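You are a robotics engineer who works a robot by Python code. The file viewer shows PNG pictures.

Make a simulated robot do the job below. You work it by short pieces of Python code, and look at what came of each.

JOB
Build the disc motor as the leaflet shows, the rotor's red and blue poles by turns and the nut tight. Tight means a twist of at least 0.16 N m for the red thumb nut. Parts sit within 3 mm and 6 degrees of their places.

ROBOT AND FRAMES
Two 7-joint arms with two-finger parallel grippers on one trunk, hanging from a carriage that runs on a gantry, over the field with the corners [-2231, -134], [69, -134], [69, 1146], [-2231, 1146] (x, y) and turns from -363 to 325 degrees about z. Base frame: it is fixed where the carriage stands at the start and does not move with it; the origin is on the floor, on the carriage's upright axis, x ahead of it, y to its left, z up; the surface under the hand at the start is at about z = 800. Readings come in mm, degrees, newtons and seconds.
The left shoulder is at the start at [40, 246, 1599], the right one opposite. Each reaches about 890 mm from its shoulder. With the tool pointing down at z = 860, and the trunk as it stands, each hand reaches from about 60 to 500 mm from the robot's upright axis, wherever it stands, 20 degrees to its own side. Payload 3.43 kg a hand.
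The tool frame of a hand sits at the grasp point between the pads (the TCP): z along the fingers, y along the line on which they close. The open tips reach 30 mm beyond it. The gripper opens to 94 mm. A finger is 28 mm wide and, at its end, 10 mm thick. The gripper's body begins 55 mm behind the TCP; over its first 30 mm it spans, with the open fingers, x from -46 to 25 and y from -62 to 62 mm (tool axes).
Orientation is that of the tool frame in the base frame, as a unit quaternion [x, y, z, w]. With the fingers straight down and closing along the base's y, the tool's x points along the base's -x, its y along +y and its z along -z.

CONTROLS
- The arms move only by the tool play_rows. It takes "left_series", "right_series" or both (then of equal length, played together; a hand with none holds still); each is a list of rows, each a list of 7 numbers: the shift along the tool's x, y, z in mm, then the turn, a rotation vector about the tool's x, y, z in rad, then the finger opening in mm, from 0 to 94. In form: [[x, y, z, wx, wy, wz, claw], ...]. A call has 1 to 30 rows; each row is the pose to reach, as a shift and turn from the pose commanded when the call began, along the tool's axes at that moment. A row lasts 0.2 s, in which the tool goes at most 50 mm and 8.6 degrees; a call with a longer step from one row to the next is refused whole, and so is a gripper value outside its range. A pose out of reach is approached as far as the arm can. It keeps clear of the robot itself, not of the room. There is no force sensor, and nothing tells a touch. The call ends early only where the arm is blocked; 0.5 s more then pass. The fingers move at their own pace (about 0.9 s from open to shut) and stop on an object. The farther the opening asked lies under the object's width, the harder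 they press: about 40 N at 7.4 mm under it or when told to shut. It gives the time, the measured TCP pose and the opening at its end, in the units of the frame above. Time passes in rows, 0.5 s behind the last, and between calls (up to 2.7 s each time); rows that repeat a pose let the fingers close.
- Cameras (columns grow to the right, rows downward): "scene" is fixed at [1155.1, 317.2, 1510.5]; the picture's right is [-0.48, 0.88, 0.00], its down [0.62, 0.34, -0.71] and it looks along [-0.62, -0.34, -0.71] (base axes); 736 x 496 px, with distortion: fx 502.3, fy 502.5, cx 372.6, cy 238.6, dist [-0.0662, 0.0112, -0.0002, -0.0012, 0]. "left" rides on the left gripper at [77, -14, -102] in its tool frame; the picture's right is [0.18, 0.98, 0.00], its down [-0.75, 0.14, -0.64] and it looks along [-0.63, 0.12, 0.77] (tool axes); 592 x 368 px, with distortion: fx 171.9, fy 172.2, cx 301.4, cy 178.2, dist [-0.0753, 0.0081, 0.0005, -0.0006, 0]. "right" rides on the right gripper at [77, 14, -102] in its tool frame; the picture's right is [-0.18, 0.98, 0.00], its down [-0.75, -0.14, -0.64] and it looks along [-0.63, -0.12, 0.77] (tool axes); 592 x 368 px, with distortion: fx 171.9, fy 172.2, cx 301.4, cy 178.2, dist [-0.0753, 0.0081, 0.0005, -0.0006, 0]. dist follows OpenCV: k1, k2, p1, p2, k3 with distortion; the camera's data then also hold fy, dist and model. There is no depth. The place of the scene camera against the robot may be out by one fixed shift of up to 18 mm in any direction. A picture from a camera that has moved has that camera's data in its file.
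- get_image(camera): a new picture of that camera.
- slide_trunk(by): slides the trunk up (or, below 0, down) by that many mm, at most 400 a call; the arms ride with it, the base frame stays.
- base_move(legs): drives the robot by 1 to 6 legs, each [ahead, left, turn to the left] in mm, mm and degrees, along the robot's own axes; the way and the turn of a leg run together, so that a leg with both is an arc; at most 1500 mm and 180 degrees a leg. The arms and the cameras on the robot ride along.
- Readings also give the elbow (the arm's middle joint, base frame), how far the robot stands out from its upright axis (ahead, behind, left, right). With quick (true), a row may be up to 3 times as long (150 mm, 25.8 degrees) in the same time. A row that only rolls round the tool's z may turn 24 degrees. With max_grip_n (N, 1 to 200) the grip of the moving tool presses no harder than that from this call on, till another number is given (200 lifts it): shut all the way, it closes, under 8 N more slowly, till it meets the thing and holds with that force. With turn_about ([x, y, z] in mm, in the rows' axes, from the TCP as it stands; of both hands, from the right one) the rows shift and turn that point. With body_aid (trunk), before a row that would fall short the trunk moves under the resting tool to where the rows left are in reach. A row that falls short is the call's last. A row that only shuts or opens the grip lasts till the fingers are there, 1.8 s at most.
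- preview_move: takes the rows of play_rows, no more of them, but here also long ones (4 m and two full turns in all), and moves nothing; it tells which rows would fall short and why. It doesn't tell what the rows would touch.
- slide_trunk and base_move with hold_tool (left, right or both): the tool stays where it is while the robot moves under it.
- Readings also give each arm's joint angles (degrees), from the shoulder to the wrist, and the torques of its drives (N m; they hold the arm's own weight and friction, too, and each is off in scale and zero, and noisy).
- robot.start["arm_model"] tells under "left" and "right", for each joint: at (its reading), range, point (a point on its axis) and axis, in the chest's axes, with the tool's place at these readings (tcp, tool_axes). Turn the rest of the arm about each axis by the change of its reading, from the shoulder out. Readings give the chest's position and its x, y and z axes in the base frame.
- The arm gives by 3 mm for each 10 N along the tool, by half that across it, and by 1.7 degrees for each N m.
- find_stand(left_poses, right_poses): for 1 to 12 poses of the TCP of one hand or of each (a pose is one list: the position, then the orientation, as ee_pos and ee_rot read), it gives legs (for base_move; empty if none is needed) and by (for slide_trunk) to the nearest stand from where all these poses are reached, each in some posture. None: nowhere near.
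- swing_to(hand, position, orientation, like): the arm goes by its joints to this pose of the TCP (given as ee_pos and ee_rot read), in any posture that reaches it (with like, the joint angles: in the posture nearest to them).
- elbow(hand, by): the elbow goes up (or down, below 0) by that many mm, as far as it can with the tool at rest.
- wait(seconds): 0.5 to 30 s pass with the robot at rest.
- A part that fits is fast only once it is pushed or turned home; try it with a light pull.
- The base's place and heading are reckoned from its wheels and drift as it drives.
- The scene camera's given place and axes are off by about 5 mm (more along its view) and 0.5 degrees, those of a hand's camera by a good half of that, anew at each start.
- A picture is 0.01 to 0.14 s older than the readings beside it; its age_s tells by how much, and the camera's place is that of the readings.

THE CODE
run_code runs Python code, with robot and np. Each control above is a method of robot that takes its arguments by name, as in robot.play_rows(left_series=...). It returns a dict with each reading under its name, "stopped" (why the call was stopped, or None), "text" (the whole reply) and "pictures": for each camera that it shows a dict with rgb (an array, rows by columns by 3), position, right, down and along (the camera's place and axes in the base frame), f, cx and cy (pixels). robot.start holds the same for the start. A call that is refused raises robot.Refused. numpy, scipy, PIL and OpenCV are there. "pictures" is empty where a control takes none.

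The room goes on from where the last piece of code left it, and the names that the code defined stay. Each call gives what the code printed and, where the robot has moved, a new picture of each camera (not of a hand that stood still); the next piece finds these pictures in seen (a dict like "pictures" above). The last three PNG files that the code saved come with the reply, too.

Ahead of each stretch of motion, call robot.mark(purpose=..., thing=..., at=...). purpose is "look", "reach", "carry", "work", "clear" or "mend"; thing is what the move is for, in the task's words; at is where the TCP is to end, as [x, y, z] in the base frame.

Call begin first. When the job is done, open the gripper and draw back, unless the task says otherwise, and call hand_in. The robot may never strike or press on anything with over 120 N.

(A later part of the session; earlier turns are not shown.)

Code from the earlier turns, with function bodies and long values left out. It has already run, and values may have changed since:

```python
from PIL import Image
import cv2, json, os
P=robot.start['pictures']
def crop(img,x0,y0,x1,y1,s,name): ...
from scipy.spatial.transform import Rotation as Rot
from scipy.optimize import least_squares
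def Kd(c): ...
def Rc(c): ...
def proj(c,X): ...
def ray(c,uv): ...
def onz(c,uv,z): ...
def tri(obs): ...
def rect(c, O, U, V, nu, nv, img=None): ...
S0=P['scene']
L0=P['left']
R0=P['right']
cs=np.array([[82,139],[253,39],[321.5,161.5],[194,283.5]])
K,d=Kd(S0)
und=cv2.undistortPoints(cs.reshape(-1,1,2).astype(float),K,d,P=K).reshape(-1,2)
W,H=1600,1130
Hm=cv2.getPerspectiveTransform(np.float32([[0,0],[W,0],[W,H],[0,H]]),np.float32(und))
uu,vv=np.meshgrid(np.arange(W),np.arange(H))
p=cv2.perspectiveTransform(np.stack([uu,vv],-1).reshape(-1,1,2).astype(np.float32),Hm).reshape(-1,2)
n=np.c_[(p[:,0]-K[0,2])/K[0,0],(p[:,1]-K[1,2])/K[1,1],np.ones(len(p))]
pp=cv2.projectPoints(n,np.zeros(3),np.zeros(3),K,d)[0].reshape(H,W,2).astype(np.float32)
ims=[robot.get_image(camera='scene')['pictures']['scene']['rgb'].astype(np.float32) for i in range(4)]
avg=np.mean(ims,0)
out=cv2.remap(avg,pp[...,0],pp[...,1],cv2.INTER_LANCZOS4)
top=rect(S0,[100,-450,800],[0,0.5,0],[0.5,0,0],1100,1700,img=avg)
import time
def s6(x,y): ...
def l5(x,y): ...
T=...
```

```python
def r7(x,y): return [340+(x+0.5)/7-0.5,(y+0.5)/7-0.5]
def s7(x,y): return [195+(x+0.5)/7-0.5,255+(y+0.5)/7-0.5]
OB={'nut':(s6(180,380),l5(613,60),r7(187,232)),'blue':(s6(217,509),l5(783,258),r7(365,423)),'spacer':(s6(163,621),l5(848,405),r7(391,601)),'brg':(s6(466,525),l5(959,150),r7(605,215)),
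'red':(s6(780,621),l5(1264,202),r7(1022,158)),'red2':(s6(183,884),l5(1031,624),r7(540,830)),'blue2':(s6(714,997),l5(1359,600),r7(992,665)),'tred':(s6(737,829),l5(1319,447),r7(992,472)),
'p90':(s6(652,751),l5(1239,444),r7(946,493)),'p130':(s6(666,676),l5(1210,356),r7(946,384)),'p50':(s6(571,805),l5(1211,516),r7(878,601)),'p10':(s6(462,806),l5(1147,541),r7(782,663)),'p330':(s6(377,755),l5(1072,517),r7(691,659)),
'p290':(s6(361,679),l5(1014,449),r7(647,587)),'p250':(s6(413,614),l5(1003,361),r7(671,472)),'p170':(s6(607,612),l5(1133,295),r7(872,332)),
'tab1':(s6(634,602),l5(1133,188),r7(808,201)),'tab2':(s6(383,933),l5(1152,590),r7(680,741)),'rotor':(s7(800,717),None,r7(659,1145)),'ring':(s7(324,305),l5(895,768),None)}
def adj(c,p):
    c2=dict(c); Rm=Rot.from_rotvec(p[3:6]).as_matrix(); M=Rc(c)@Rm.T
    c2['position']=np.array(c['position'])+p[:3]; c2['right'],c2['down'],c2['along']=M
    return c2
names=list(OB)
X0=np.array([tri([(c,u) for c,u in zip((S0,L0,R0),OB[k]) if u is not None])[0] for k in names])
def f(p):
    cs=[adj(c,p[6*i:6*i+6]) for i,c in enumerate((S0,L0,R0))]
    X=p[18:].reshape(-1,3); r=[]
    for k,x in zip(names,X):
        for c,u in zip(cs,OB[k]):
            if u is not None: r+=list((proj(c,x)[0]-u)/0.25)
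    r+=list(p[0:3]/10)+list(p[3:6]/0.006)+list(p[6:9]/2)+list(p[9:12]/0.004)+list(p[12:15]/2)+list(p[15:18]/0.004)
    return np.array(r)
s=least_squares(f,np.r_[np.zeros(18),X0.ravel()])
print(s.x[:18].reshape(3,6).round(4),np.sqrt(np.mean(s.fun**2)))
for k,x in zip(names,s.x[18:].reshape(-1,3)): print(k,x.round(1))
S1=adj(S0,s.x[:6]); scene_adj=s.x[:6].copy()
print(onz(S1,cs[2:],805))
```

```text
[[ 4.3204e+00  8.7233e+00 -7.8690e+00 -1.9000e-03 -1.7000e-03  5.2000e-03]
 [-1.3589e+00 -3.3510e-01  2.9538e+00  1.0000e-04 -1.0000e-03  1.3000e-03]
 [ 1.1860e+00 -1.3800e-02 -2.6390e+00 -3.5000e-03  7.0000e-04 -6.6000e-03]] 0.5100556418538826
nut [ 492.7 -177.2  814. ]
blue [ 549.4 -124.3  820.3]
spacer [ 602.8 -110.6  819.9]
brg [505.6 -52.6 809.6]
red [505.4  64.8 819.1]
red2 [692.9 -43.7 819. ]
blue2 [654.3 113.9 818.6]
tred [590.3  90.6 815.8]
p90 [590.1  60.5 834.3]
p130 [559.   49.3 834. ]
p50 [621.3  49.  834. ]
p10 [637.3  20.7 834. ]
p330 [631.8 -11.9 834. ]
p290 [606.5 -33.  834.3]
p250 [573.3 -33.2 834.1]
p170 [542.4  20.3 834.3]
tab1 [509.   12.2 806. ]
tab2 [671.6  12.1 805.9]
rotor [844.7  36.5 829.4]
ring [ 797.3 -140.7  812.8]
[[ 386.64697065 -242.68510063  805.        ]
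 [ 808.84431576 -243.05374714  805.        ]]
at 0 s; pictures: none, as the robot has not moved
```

```python
PX={'R1':(s6(780,621),819.5),'R2':(s6(183,884),819.5),'R3':(s6(1098,216),819.5),
'Y1':(s6(608,404),819.5),'Y2':(s6(752,296),819.5),'Y3':(s6(990,346),819.5),
'B1':(s6(217,509),819.5),'B2':(s6(714,997),819.5),'B3':(s6(306,164),819.5),
'spacer':(s6(163,621),820),'brg1':(s6(466,525),809),'brg2':(s6(818,479),809),'nut':(s6(180,380),813),
'mr1':(s6(394,349),814),'mr2':(s6(514,106),814),'mr3':(s6(685,82),814),'mb1':(s6(286,263),814),'mb2':(s6(450,225),814),'mb3':(s6(641,214),814),
'rotor':(s7(800,717),829),'ring':(s7(324,305),812)}
W={k:onz(S1,u,z)[0] for k,(u,z) in PX.items()}
for k in W: print(k,W[k].round(1))
AM=robot.start['arm_model']
def fk(q,hand='right',all=False):
    m=AM[hand]; Tm=np.eye(4); pts=[]
    for i in range(7):
        a=np.array(m['axis'][i]);a/=np.linalg.norm(a);p=np.array(m['point'][i])
        pts.append(Tm[:3,:3]@p+Tm[:3,3])
        Rm=Rot.from_rotvec(a*np.radians(q[i]-m['at'][i])).as_matrix()
        Ti=np.eye(4);Ti[:3,:3]=Rm;Ti[:3,3]=p-Rm@p
        Tm=Tm@Ti
    pos=Tm[:3,:3]@np.array(m['tcp'])+Tm[:3,3]; Rr=Tm[:3,:3]@np.array(m['tool_axes']).T
    return (pos,Rr,np.array(pts)) if all else (pos,Rr)
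RD=np.diag([-1.,1,-1])
def Rz(a): return Rot.from_euler('z',a,degrees=True).as_matrix()
def Ryaw(a): return Rz(a)@RD
def ik(pos,Rr,stand,q0=None,hand='right'):
    x,y,h,z=stand
    p=Rz(-h)@(np.array(pos)-[x,y,z]); Rt=Rz(-h)@Rr
    m=AM[hand]; rg=np.array(m['range']); q0=np.array(m['at']) if q0 is None else q0
    def f(q):
        a,b=fk(q,hand); return np.r_[a-p,Rot.from_matrix(b@Rt.T).as_rotvec()*300,0.01*q[4],0.001*(q-q0)]
    s=least_squares(f,q0,bounds=(rg[:,0]+2,rg[:,1]-2))
    a,b,pts=fk(s.x,hand,True)
    return s.x,np.linalg.norm(s.fun[:6]),Rz(h)@pts[3]+[x,y,z]
for stand in [(65,200,30,1400),(65,200,40,1400),(65,250,45,1380)]:
    print(stand)
    for k in ['R3','mr3','mr2','B3','nut','B2','R2','rotor','ring','brg1']:
        q,e,el=ik(W[k]+[0,0,10],Ryaw(0),stand); print('  ',k,q.round(0),round(e,1),el.round(0))
```

```text
R1 [505.7  64.4 819.5]
R2 [693.5 -43.2 819.5]
R3 [249.9  76.1 819.5]
Y1 [436.6 -34.7 819.5]
Y2 [357.3 -17.  819.5]
Y3 [341.7  70.  819.5]
B1 [ 548.8 -124.7  819.5]
B2 [655.2 114.3 819.5]
B3 [ 366.7 -202.1  819.5]
spacer [ 603.1 -110.3  820. ]
brg1 [505.2 -53.1 809. ]
brg2 [425.7  41.8 809. ]
nut [ 491.9 -177.8  813. ]
mr1 [ 441.  -119.2  814. ]
mr2 [ 287.3 -154.7  814. ]
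mr3 [ 239.5 -102.9  814. ]
mb1 [ 417. -180.  814.]
mb2 [ 367.2 -138.2  814. ]
mb3 [326.2 -78.2 814. ]
rotor [844.6  36.2 829. ]
ring [ 796.8 -141.5  812. ]
(65, 200, 30, 1400)
   R3 [-47.  29. -25. 123.   1. -70.  67.] 0.0 [ 125. -227. 1174.]
   mr3 [-33. -21.  35. 119.  82. -93. -92.] 67.6 [  37.   21. 1115.]
   mr2 [  26.  -21.  112.  112.   67.  -72. -148.] 0.0 [ 292.  156. 1102.]
   B3 [ -2. -21.  78. 108.  36. -86. -85.] 0.0 [ 172.   85. 1073.]
   nut [ -5. -10.  64.  98.  -0. -87. -34.] 0.0 [ 195.   25. 1061.]
   B2 [  9.   3.  16.  77.   0. -87.  14.] 0.0 [ 307.   28. 1071.]
   R2 [ 12.   9.  35.  71.   0. -85.  -6.] 0.0 [ 338.   -5. 1080.]
   rotor [ 50.  22.  17.  10.  -0. -62.   3.] 19.3 [ 514.   20. 1225.]
   ring [ 42.  33.  31.  10.  -0. -61. -14.] 5.2 [ 498.  -64. 1213.]
   brg1 [-13. -11.  41. 103.   0. -86. -12.] 0.0 [ 155.   21. 1067.]
(65, 200, 40, 1400)
   R3 [-48.  40. -31. 124.   3. -65.  86.] 0.0 [ 246. -238. 1200.]
   mr3 [ -33.  -21.   45.  115.   82. -100.  -92.] 91.3 [  67.   12. 1117.]
   mr2 [  20.  -21.  120.  112.   52.  -80. -129.] 0.0 [ 268.  174. 1089.]
   B3 [  6. -21. 106. 108.  -0. -86. -65.] 0.0 [ 214.  122. 1073.]
   nut [ -2. -12.  82.  99.  -0. -87. -42.] 0.0 [ 225.   63. 1062.]
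   B2 [  3.   1.  29.  85.   0. -88.  11.] 0.0 [ 302.   46. 1063.]
   R2 [  6.   7.  50.  77.   0. -87. -10.] 0.0 [ 341.   21. 1071.]
   rotor [ 38.  27.  31.  24.   0. -70.  -0.] 0.0 [ 517.   37. 1184.]
   ring [ 24.  33.  51.  31.  -0. -71. -18.] 0.0 [ 482.  -38. 1159.]
   brg1 [-11. -18.  58. 106.   0. -85. -20.] 0.0 [ 169.   67. 1072.]
(65, 250, 45, 1380)
   R3 [-64. -21.  21. 126. -24. -61.  38.] 24.1 [  -6.  -12. 1213.]
   mr3 [  25.  -19.  145.  117.    7.  -85. -103.] 0.0 [ 286.  251. 1074.]
   mr2 [ 15. -17. 133. 111.  -0. -88. -85.] 0.0 [ 260.  205. 1055.]
   B3 [  6. -11. 118. 103.  -0. -91. -72.] 0.0 [ 255.  142. 1042.]
   nut [  1.  -5.  97.  96.  -0. -91. -51.] 0.0 [ 267.  105. 1040.]
   B2 [ -1.  -1.  43.  92.   0. -92.   1.] 0.0 [ 293.  105. 1041.]
   R2 [  4.   9.  64.  80.   0. -90. -19.] 0.0 [ 352.   75. 1052.]
   rotor [ 26.  29.  45.  40.   0. -78.  -7.] 0.0 [ 500.   77. 1133.]
   ring [ 17.  38.  64.  32.  -0. -73. -25.] 0.0 [ 491.    0. 1146.]
   brg1 [ -4. -18.  78. 107.  -0. -89. -33.] 0.0 [ 204.  146. 1048.]
at 0 s; pictures: none, as the robot has not moved
```

```python
W['axis']=np.array([590,12.3,820.])
def ikm(pos,Rr,stand,hand='right'):
    best=None
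    for q0 in ([20,5,7,75,0,-90,0],[-30,20,0,90,0,-55,0],[0,20,60,80,0,-70,0]):
        q,e,el=ik(pos,Rr,stand,np.array(q0,float),hand)
        rg=np.array(AM[hand]['range'])
        mg=np.min(np.minimum(q-rg[:,0],rg[:,1]-q)[:6])
        sc=mg-e*5-0.3*abs(q[4])
        if best is None or sc>best[0]: best=(sc,q,e,el)
    return best
t0=time.time()
keys=['R3','mr3','mr2','B3','Y3','nut','B2','R2','axis','rotor','ring']
for st in [(67,170,25),(67,120,30),(67,80,35),(67,130,35)]:
  for z in (1540,1460,1400,1330):
    out=[]
    for k in keys:
        sc=min(ikm([W[k][0],W[k][1],zz],Ryaw(st[2]),st+(z,))[0] for zz in (832,900))
        out.append('%s:%d'%(k,sc))
    print(st,z,' '.join(out))
print(time.time()-t0)
```

```text
(67, 170, 25) 1540 R3:33 mr3:31 mr2:36 B3:5 Y3:28 nut:15 B2:16 R2:-27 axis:23 rotor:-545 ring:-397
(67, 170, 25) 1460 R3:20 mr3:-8 mr2:-11 B3:-9 Y3:24 nut:13 B2:24 R2:28 axis:22 rotor:-321 ring:-166
(67, 170, 25) 1400 R3:10 mr3:-15 mr2:-17 B3:-7 Y3:14 nut:13 B2:18 R2:18 axis:15 rotor:-175 ring:-15
(67, 170, 25) 1330 R3:-76 mr3:-161 mr2:-23 B3:-7 Y3:3 nut:4 B2:7 R2:8 axis:4 rotor:-29 ring:19
(67, 120, 30) 1540 R3:38 mr3:14 mr2:33 B3:0 Y3:31 nut:11 B2:19 R2:19 axis:22 rotor:-503 ring:-320
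(67, 120, 30) 1460 R3:22 mr3:14 mr2:-9 B3:-8 Y3:25 nut:9 B2:24 R2:27 axis:22 rotor:-277 ring:-85
(67, 120, 30) 1400 R3:12 mr3:5 mr2:-17 B3:-13 Y3:15 nut:8 B2:18 R2:17 axis:15 rotor:-130 ring:27
(67, 120, 30) 1330 R3:-14 mr3:-208 mr2:-111 B3:-13 Y3:4 nut:4 B2:7 R2:7 axis:4 rotor:16 ring:16
(67, 80, 35) 1540 R3:40 mr3:8 mr2:32 B3:36 Y3:32 nut:8 B2:23 R2:29 axis:22 rotor:-465 ring:-257
(67, 80, 35) 1460 R3:24 mr3:1 mr2:-8 B3:-9 Y3:26 nut:5 B2:24 R2:26 axis:21 rotor:-238 ring:-19
(67, 80, 35) 1400 R3:14 mr3:1 mr2:-15 B3:-17 Y3:16 nut:5 B2:17 R2:17 axis:15 rotor:-89 ring:25
(67, 80, 35) 1330 R3:3 mr3:-237 mr2:-163 B3:-17 Y3:6 nut:5 B2:7 R2:6 axis:4 rotor:22 ring:14
(67, 130, 35) 1540 R3:36 mr3:9 mr2:23 B3:40 Y3:29 nut:9 B2:25 R2:30 axis:21 rotor:-434 ring:-277
(67, 130, 35) 1460 R3:21 mr3:1 mr2:-11 B3:-13 Y3:23 nut:8 B2:25 R2:26 axis:20 rotor:-205 ring:-40
(67, 130, 35) 1400 R3:10 mr3:-1 mr2:-17 B3:-17 Y3:12 nut:6 B2:16 R2:17 axis:15 rotor:-55 ring:25
(67, 130, 35) 1330 R3:-65 mr3:-193 mr2:-86 B3:-17 Y3:-8 nut:5 B2:6 R2:6 axis:3 rotor:20 ring:14
463.5041604042053
at 0 s; pictures: none, as the robot has not moved
```

```python
LOG=[]   # right-camera views
ST={}
def upd(r,tag=''):
    global ST
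    ST=r
    if r.get('stopped'): print('STOPPED:',r['stopped'])
    return r
def pose(r=None,hand='right'):
    r=ST if r is None else r
    return np.array(r[hand+'_ee_pos'],float),Rot.from_quat(r[hand+'_ee_rot']).as_matrix()
def show(r=None):
    r=ST if r is None else r
    p,Rr=pose(r); e=Rot.from_matrix(Rr@RD.T).as_euler('zyx',degrees=True)
    print('t',r['time'],'tcp',p,'yaw/tilt',e.round(2),'gap',r['right_finger_gap'],'q',r['right_joint angles'],'tq',r['right_joint torques'],'elbow',r['right_elbow'],'chest',r['chest position'])
th=np.radians(33); A=np.array([[np.sin(th)/th,-(1-np.cos(th))/th],[(1-np.cos(th))/th,np.sin(th)/th]])
al=np.linalg.solve(A,[63,130]); print(al)
robot.mark(purpose='reach',thing='red coil',at=[506,64,840])
r=upd(robot.base_move(legs=[[float(al[0]),float(al[1]),33]])); print(r['text'])
r=upd(robot.slide_trunk(by=-90)); print(r['text'])
```

```text
[ 98.686033   108.24355117]
time: 2.0
left_ee_pos: [447.2, 580.8, 1109.0]
left_ee_rot: [-0.284, 0.959, -0.001, -0.001]
left_finger_gap: 93.8
left_joint angles: [25.0, -3.6, -7.7, 68.6, 1.0, -93.8, 7.5]
left_joint torques: [17.56, -0.76, -0.86, 10.63, 0.07, 0.0, 0.34]
left_elbow: [116.8, 430.6, 1303.4]
right_ee_pos: [707.4, 166.5, 1147.2]
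right_ee_rot: [-0.284, 0.959, -0.001, 0.0]
right_finger_gap: 94.2
right_joint angles: [23.6, 3.3, 7.3, 76.7, 0.3, -100.5, -8.3]
right_joint torques: [14.34, 0.25, 0.23, 8.49, -0.14, 0.26, 0.19]
right_elbow: [378.1, 13.9, 1300.8]
trunk travel left (down, up): [-752.0, 29.0]
robot x, y, heading: [62.6, 131.1, 32.8]
stands out: [616.0, 94.0, 307.0, 383.0]
chest position: [61.5, 130.8, 1597.4]
chest axes: [[0.8389, 0.5443, -0.0001], [-0.5443, 0.8389, -0.0004], [-0.0001, 0.0004, 1.0]]
time: 3.7
left_ee_pos: [448.0, 582.5, 1018.9]
left_ee_rot: [-0.284, 0.959, 0.0, -0.001]
left_finger_gap: 93.8
left_joint angles: [25.0, -3.6, -7.6, 68.6, 0.4, -93.9, 8.0]
left_joint torques: [17.8, -1.12, -0.5, 10.31, -0.07, 0.22, 0.33]
left_elbow: [116.8, 431.4, 1217.2]
right_ee_pos: [707.5, 168.2, 1056.7]
right_ee_rot: [-0.284, 0.959, 0.0, 0.001]
right_finger_gap: 94.2
right_joint angles: [23.6, 3.3, 7.5, 76.7, -0.2, -100.5, -8.0]
right_joint torques: [15.08, 1.51, -0.43, 7.41, -0.02, 0.25, 0.2]
right_elbow: [378.6, 15.3, 1213.1]
trunk travel left (down, up): [-662.0, 119.0]
robot x, y, heading: [62.7, 131.3, 32.8]
stands out: [616.0, 94.0, 307.0, 383.0]
chest position: [61.7, 130.7, 1508.9]
chest axes: [[0.8386, 0.5447, 0.0001], [-0.5447, 0.8386, 0.0], [-0.0001, -0.0001, 1.0]]
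at 4 s; pictures: scene, right, left
```

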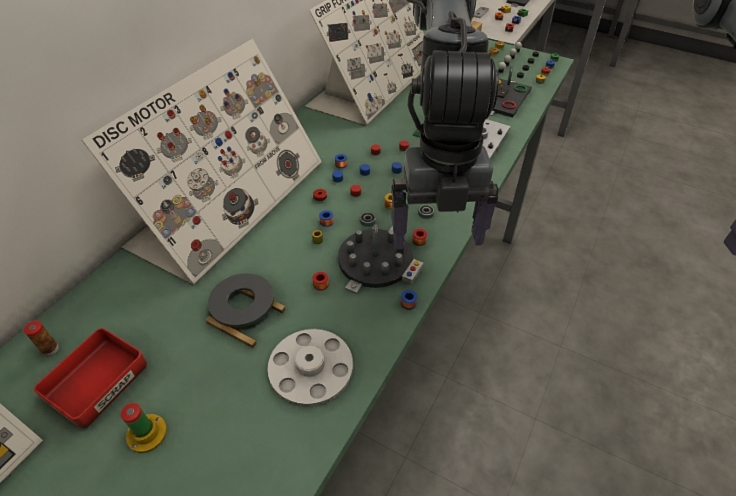

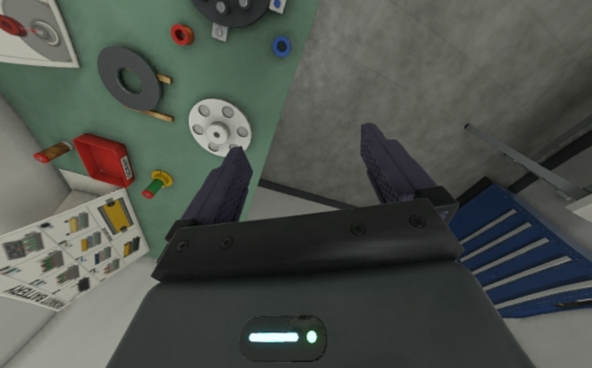

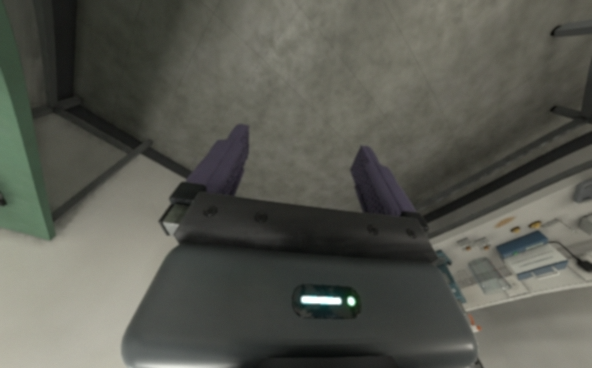

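```python
CMD={'p':np.array([707.0,167.6,1056.5]),'yaw':33.0,'gap':94.0}
def keep(r,tag):
    c=r['pictures'].get('right')
    if c is None: c=robot.get_image(camera='right')['pictures']['right']
    c=dict(c); p,Rr=pose(r)
    ims=[c['rgb'].astype(np.float32)]+[robot.get_image(camera='right')['pictures']['right']['rgb'].astype(np.float32) for i in range(2)]
    c['img']=np.mean(ims[1:],0) if np.abs(ims[0]-ims[1]).mean()>1.3*np.abs(ims[2]-ims[1]).mean() else np.mean(ims,0)
    c.update(tag=tag,tp=p,tR=Rr,cp=CMD['p'].copy(),cyaw=CMD['yaw'],gap=r['right_finger_gap'],q=r['right_joint angles'],tq=r['right_joint torques'])
    LOG.append(c); return c
def mkrows(pts):
    R0_=Ryaw(CMD['yaw']); rows=[]
    for x,y,z,yaw,g in pts:
        d=R0_.T@(np.array([x,y,z])-CMD['p'])
        rows.append([float(d[0]),float(d[1]),float(d[2]),0.0,0.0,float(-np.radians(yaw-CMD['yaw'])),float(g)])
    return rows
def plan(wps,v=42,w=7.5,blend=25,acc=0.4,vend=None):
    # wps: [x,y,z,yaw,gap]; rounded corners, eased ends
    Wp=np.array([list(CMD['p'])+[CMD['yaw'],CMD['gap']]]+[list(a) for a in wps],float)
    dense=[Wp[0]]
    for i in range(1,len(Wp)):
        if i<len(Wp)-1:
            a,b,c=Wp[i-1],Wp[i],Wp[i+1]
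            la=max(np.linalg.norm((b-a)[:3]),1e-6); lb=max(np.linalg.norm((c-b)[:3]),1e-6)
            A=b+(a-b)*min(blend/la,0.5); B=b+(c-b)*min(blend/lb,0.5)
            for t in np.linspace(0,1,40)[1:]: dense.append(dense[-1]*0+ (start if i>1 else Wp[0])*(1-t)+A*t)
            for t in np.linspace(0,1,30)[1:]: dense.append((1-t)**2*A+2*t*(1-t)*b+t*t*B)
            start=B
        else:
            s0=start if i>1 else Wp[0]
            for t in np.linspace(0,1,40)[1:]: dense.append(s0*(1-t)+Wp[i]*t)
    D=np.array(dense); dd=np.diff(D,axis=0)
    ds=np.maximum(np.linalg.norm(dd[:,:3],axis=1)/v,np.abs(dd[:,3])/w)+1e-9
    s=np.r_[0,np.cumsum(ds)]; L=s[-1]
    n=1
    while True:
        k=np.arange(n); prof=np.minimum(1,np.minimum((k+1)*acc,(n-k)*acc*0.75))
        if prof.sum()>=L: break
        n+=1
    sk=np.cumsum(prof)/prof.sum()*L
    return np.array([np.interp(sk,s,D[:,j]) for j in range(5)]).T
def play(pts,tag='',pic=True,**kw):
    pts=np.array(pts,float)
    for i in range(0,len(pts),30):
        ch=pts[i:i+30]
        r=upd(robot.play_rows(right_series=mkrows(ch),**kw))
        CMD['p']=ch[-1,:3].copy();CMD['yaw']=float(ch[-1,3]);CMD['gap']=float(ch[-1,4])
        if r.get('stopped'):
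            print(r['text']); raise RuntimeError('stopped')
    p,Rr=pose(r); e=Rot.from_matrix(Rr@Ryaw(CMD['yaw']).T).as_rotvec()
    print(tag,'t',r['time'],'cmd',CMD['p'].round(1),round(CMD['yaw'],1),'err',(p-CMD['p']).round(1),np.degrees(e).round(2),'gap',r['right_finger_gap'],'q',np.round(r['right_joint angles']).astype(int).tolist(),'tq',r['right_joint torques'],'cz',r['chest position'][2])
    if pic: return keep(r,tag)
def go(wps,tag='',pic=True,v=42,w=7.5,blend=25,**kw):
    return play(plan(wps,v,w,blend),tag,pic,**kw)
def prev(wps):
    r=robot.preview_move(right_series=mkrows(wps)); print(r['text'])
prev([[693,-43,890,60,46],[693,-43,838,60,46],[632,-12,900,60,46],[506,64,838,0,46],[250,76,838,-60,46],[367,-202,838,20,46],[239,-103,835,0,46],[287,-155,835,0,46],[655,114,838,-40,46]])
robot.mark(purpose='reach',thing='red coil',at=[693,-43,839])
c=go([[697,-5,945,55,50]],'in1')
```

```text
every row is in reach
in1 t 5.8 cmd [697.  -5. 945.] 55.0 err [-1.6 -1.6  1.9] [-0.15  0.05 -0.13] gap 55.6 q [12, 8, 28, 72, -17, -87, -34] tq [10.59, 4.95, 0.1, 7.18, 0.0, 0.14, 0.22] cz 1508.9
at 6 s; pictures: scene, right
```

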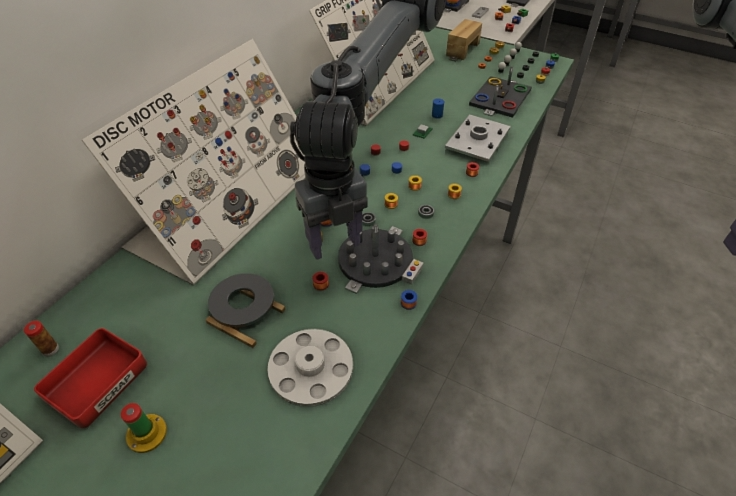

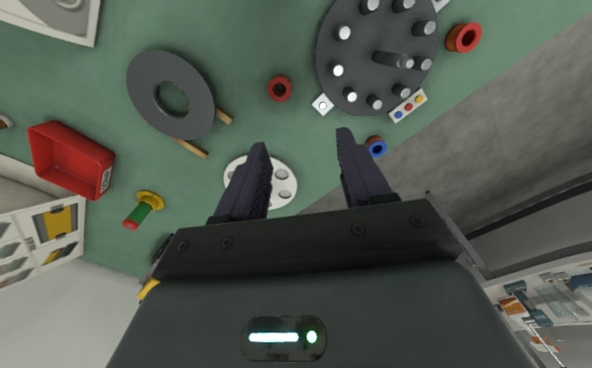

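```python
for i in range(3):
    g=robot.get_image(camera='right'); print({k:v for k,v in g.items() if k in('time','right_ee_pos','right_ee_rot','right_finger_gap')}, g['pictures']['right']['position'],g['pictures']['right']['along'],g['pictures']['right']['age_s'])
print(list(g.keys()))
print(c['position'],c['tp'],seen['right']['position'])
def view(c,x0,y0,x1,y1,s,name,marks=None,gain=1.0):
    im=cv2.resize(np.clip(c['img'][y0:y1,x0:x1]*gain,0,255).astype(np.uint8),None,fx=s,fy=s,interpolation=cv2.INTER_CUBIC)
    if marks is not None:
        for u,v in np.array(marks).reshape(-1,2):
            if np.isfinite(u) and abs(u)<2000 and abs(v)<2000: cv2.circle(im,(int(round((u-x0+.5)*s-.5)),int(round((v-y0+.5)*s-.5))),1,(0,255,255),-1)
    if name: Image.fromarray(im).save(name)
    return im
def keep(r,tag,n=3):
    robot.get_image(camera='right')
    gs=[robot.get_image(camera='right') for i in range(n)]
    g=gs[-1]; c=dict(g['pictures']['right'])
    c['img']=np.mean([a['pictures']['right']['rgb'].astype(np.float32) for a in gs],0)
    rr=g if 'right_ee_pos' in g else r
    p,Rr=pose(rr)
    c.update(tag=tag,tp=p,tR=Rr,cp=CMD['p'].copy(),cyaw=CMD['yaw'],gap=rr['right_finger_gap'],q=rr['right_joint angles'],tq=rr['right_joint torques'])
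    LOG.append(c); return c
LOG.clear(); c=keep(ST,'in1')
view(c,250,0,500,170,6,'a.png'); view(c,110,30,310,220,6,'b.png')
```

```text
{} [ 639.4  -60.6 1047.1] [ 0.4563  0.447  -0.7694] 0.079
{} [ 639.4  -60.6 1047.1] [ 0.4563  0.447  -0.7694] 0.079
{} [ 639.4  -60.6 1047.1] [ 0.4563  0.447  -0.7694] 0.079
['stopped', 'text', 'taken', 'pictures']
[ 639.4  -60.6 1047.1] [695.4  -6.6 946.9] [ 639.4  -60.6 1047.1]
at 6 s; pictures: a.png, b.png
```

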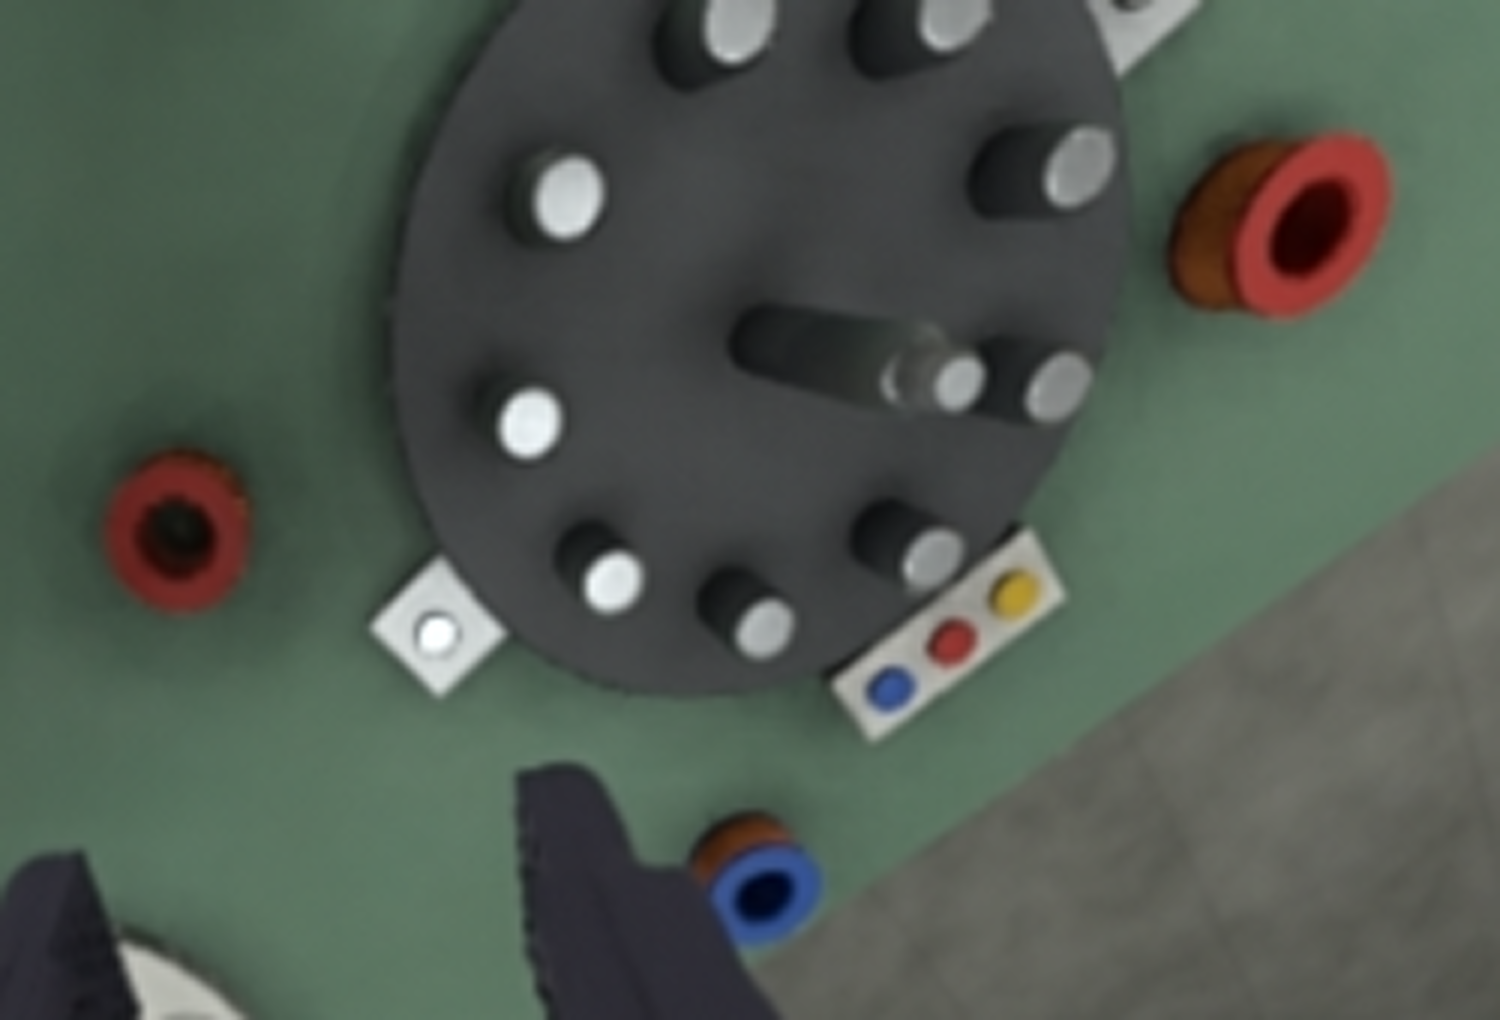

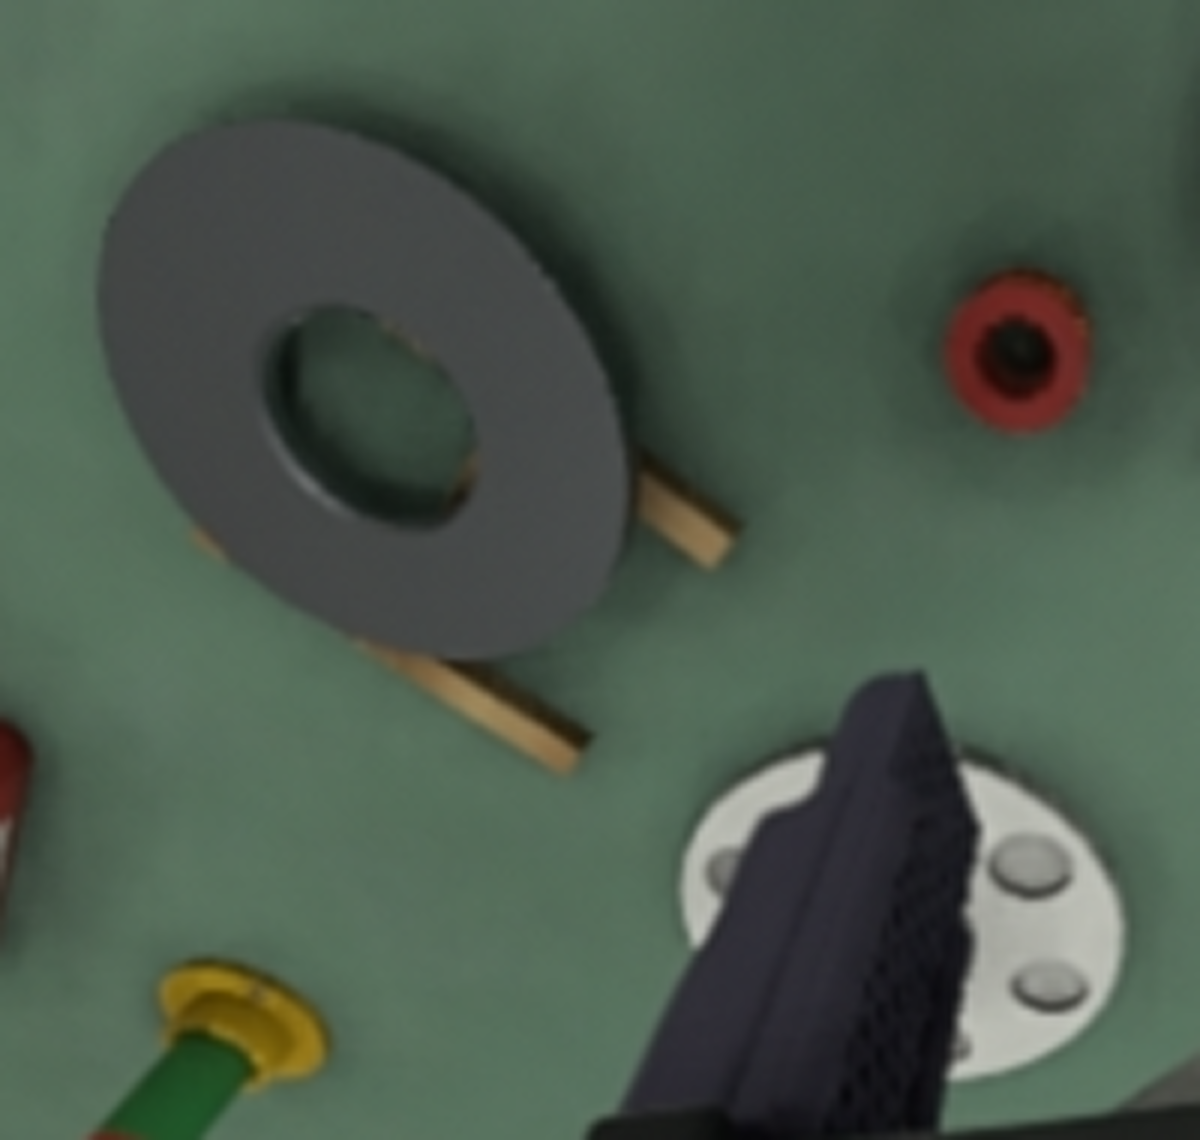

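```python
from scipy.ndimage import map_coordinates, gaussian_filter1d
PAR=dict(ax=590.,ay=12.3,dl=0.,Rp=48.,zp=834.,rp=6.,zb=810.,rb=71.,zs=882.,rs=3.5,
 zc=820.,rco=14.5,rci=7.8,zm=814.,rm=11.,zbr=809.,rbr=15.,zt=816.,rt=4.5,Rt=78.,dt=15.,
 zr=829.,rrh=5.,zrd=808.,rrd=67.,zri=812.,rio=57.,rii=24.,zn=813.,rn=16.,rni=4.,zsp=820.,rsp=9.,rspi=5.5)
for k in W:
    if k!='axis': PAR[k+'x'],PAR[k+'y']=W[k][:2]
FE={}
def addpeg(a):
    FE['p%d'%a]=lambda P,a=a:(P['ax']+P['Rp']*np.cos(np.radians(a+P['dl'])),P['ay']+P['Rp']*np.sin(np.radians(a+P['dl'])),P['zp'],P['rp'])
for a in range(10,360,40): addpeg(a)
FE['plate']=lambda P:(P['ax'],P['ay'],P['zb'],P['rb'])
FE['shaft']=lambda P:(P['ax'],P['ay'],P['zs'],P['rs'])
for j,nm in ((-1,'ty'),(0,'tr'),(1,'tb')):
    FE[nm]=lambda P,j=j:(P['ax']+j*P['dt']*np.cos(np.radians(P['dl']))-P['Rt']*np.sin(np.radians(P['dl'])),P['ay']+P['Rt']*np.cos(np.radians(P['dl']))+j*P['dt']*np.sin(np.radians(P['dl'])),P['zt'],P['rt'])
def addf(n,k,z,r): FE[n]=lambda P:(P[k+'x'],P[k+'y'],P[z],P[r])
for k in ['R1','R2','R3','Y1','Y2','Y3','B1','B2','B3']: addf(k+'.o',k,'zc','rco'); addf(k+'.i',k,'zc','rci')
for k in ['mr1','mr2','mr3','mb1','mb2','mb3']: addf(k+'.o',k,'zm','rm')
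for k in ['brg1','brg2']: addf(k+'.o',k,'zbr','rbr')
addf('nut.o','nut','zn','rn');addf('nut.i','nut','zn','rni');addf('spacer.o','spacer','zsp','rsp');addf('spacer.i','spacer','zsp','rspi')
addf('rotor.i','rotor','zr','rrh');addf('rotor.o','rotor','zrd','rrd');addf('ring.o','ring','zri','rio');addf('ring.i','ring','zri','rii')
GONE=set()
def circ(f,n=32):
    t=np.arange(n)*2*np.pi/n
    return np.c_[f[0]+f[3]*np.cos(t),f[1]+f[3]*np.sin(t),np.full(n,f[2])]
def samp(img,uv):
    return np.stack([map_coordinates(img[...,k],[uv[...,1],uv[...,0]],order=3,mode='nearest',prefilter=False) for k in range(3)],-1)
def spl(c):
    if 'spl' not in c:
        from scipy.ndimage import spline_filter
        c['spl']=np.stack([spline_filter(c['img'][...,k].astype(np.float64),3,mode='nearest') for k in range(3)],-1).astype(np.float32)
    return c['spl']
MOUNT=np.zeros(6)   # correction in camera axes
def cam(c,m=None,d=None):
    m=MOUNT if m is None else m
    M=Rc(c); pos=np.array(c['position'])+M.T@m[:3]; M2=Rot.from_rotvec(m[3:6]).as_matrix().T@M
    d=c.get('d') if d is None else d
    if d is not None:
        pos=pos+d[:3]; M2=M2@Rot.from_rotvec(d[3:6]).as_matrix().T
    o={k:c[k] for k in('f','fy','cx','cy','dist')}; o['position']=pos; o['right'],o['down'],o['along']=M2
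    return o
def fmask(c,k):
    # picture mask of the gripper (conservative)
    m=np.zeros((368,592),np.uint8); g=c['gap']/2
    Rt=Ryaw(c['cyaw']); k0=cam(c,np.zeros(6),np.zeros(6)); tp=np.array(c['position'])-Rt@np.array([77,14,-102.])
    for sgn in(-1,1):
        for (z0,z1,th,xx) in((5,32,12,15),(-60,12,24,17)):
            X=np.array([[x,sgn*y,z] for x in(-xx,xx) for y in(g-2,g+th) for z in(z0,z1)])
            uv=proj(k0,tp+X@Rt.T); cv2.fillConvexPoly(m,cv2.convexHull(np.round(uv).astype(np.int32)),1)
    cv2.fillConvexPoly(m,np.array([[140,228],[440,185],[592,368],[60,368]],np.int32),1)
    return m
def edges(c,k,f,n=32,win=1.6,shift=(0,0),mask=None,minG=8):
    X=circ(f,n); 
    if ((X-k['position'])@np.array(k['along'])).min()<30: return None
    q=(X-k['position'])@Rc(k).T
    if (np.hypot(q[:,0],q[:,1])/q[:,2]).max()>1.9: return None
    uv=proj(k,X)+shift; tg=np.roll(uv,-1,0)-np.roll(uv,1,0); nr=np.c_[tg[:,1],-tg[:,0]]; nr/=np.linalg.norm(nr,axis=1,keepdims=True)
    if np.sum(nr*(uv-uv.mean(0)))<0: nr=-nr
    ok=(uv[:,0]>4)&(uv[:,0]<c['img'].shape[1]-5)&(uv[:,1]>4)&(uv[:,1]<c['img'].shape[0]-5)
    if mask is not None: ok&=mask[np.clip(uv[:,1].round().astype(int),0,367),np.clip(uv[:,0].round().astype(int),0,591)]==0
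    if ok.sum()<5: return None
    s=np.arange(-win-1,win+1.01,0.1)
    pr=samp(spl(c),uv[:,None]+nr[:,None]*s[None,:,None])
    G=np.linalg.norm(gaussian_filter1d(pr,4,axis=1,order=1,mode='nearest'),axis=2)*10
    Gm=G.copy(); Gm[:,np.abs(s)>win]=0
    j=np.argmax(Gm,1); i=np.arange(n); g0=G[i,j]
    ok&=(g0>minG)&(np.abs(s[j])<win-0.11)
    a,b=G[i,np.maximum(j-1,0)],G[i,np.minimum(j+1,len(s)-1)]
    off=s[j]+0.1*0.5*(a-b)/np.minimum(a-2*g0+b,-1e-6)
    return dict(uv=(uv+nr*off[:,None])[ok],g=g0[ok],off=off[ok],frac=ok.mean(),idx=i[ok])
def coarse(c,k,fs,rng=6,mask=None):
    if 'G' not in c:
        gx=cv2.Sobel(c['img'].astype(np.float32),cv2.CV_32F,1,0);gy=cv2.Sobel(c['img'].astype(np.float32),cv2.CV_32F,0,1); c['G']=np.sqrt(np.sqrt((gx**2+gy**2).sum(2)))
    uv=np.vstack([proj(k,circ(f,32)) for f in fs])
    if mask is not None:
        ok=mask[np.clip(uv[:,1].round().astype(int),0,367),np.clip(uv[:,0].round().astype(int),0,591)]==0
        if ok.sum()>5: uv=uv[ok]
    sh=np.array([(a,b) for a in np.arange(-rng,rng+.1,.5) for b in np.arange(-rng,rng+.1,.5)])
    u=uv[None]+sh[:,None]
    sc=map_coordinates(c['G'],[u[...,1],u[...,0]],order=1,mode='constant').mean(1)
    return sh[np.argmax(sc)]
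def overlay(c,box,s,name,extra=None,gain=1.0,n=40):
    k=cam(c); m=[]
    for nm,fn in FE.items():
        if nm.split('.')[0] in GONE: continue
        X=circ(fn(PAR),n); q=(X-k['position'])@Rc(k).T
        if q[:,2].min()>30 and (np.hypot(q[:,0],q[:,1])/q[:,2]).max()<1.9: m.append(proj(k,X))
    if extra is not None: m+= [proj(k,circ(f,n)) for f in extra]
    return view(c,*box,s,name,np.vstack(m),gain)
overlay(LOG[0],(250,0,500,170),6,'a.png'); overlay(LOG[0],(110,30,310,220),6,'b.png')
Image.fromarray((LOG[0]['img']*(1-0.5*fmask(LOG[0],None)[...,None])).astype(np.uint8)).resize((1184,736)).save('c.png')
```

```text
at 6 s; pictures: a.png, b.png, c.png
```

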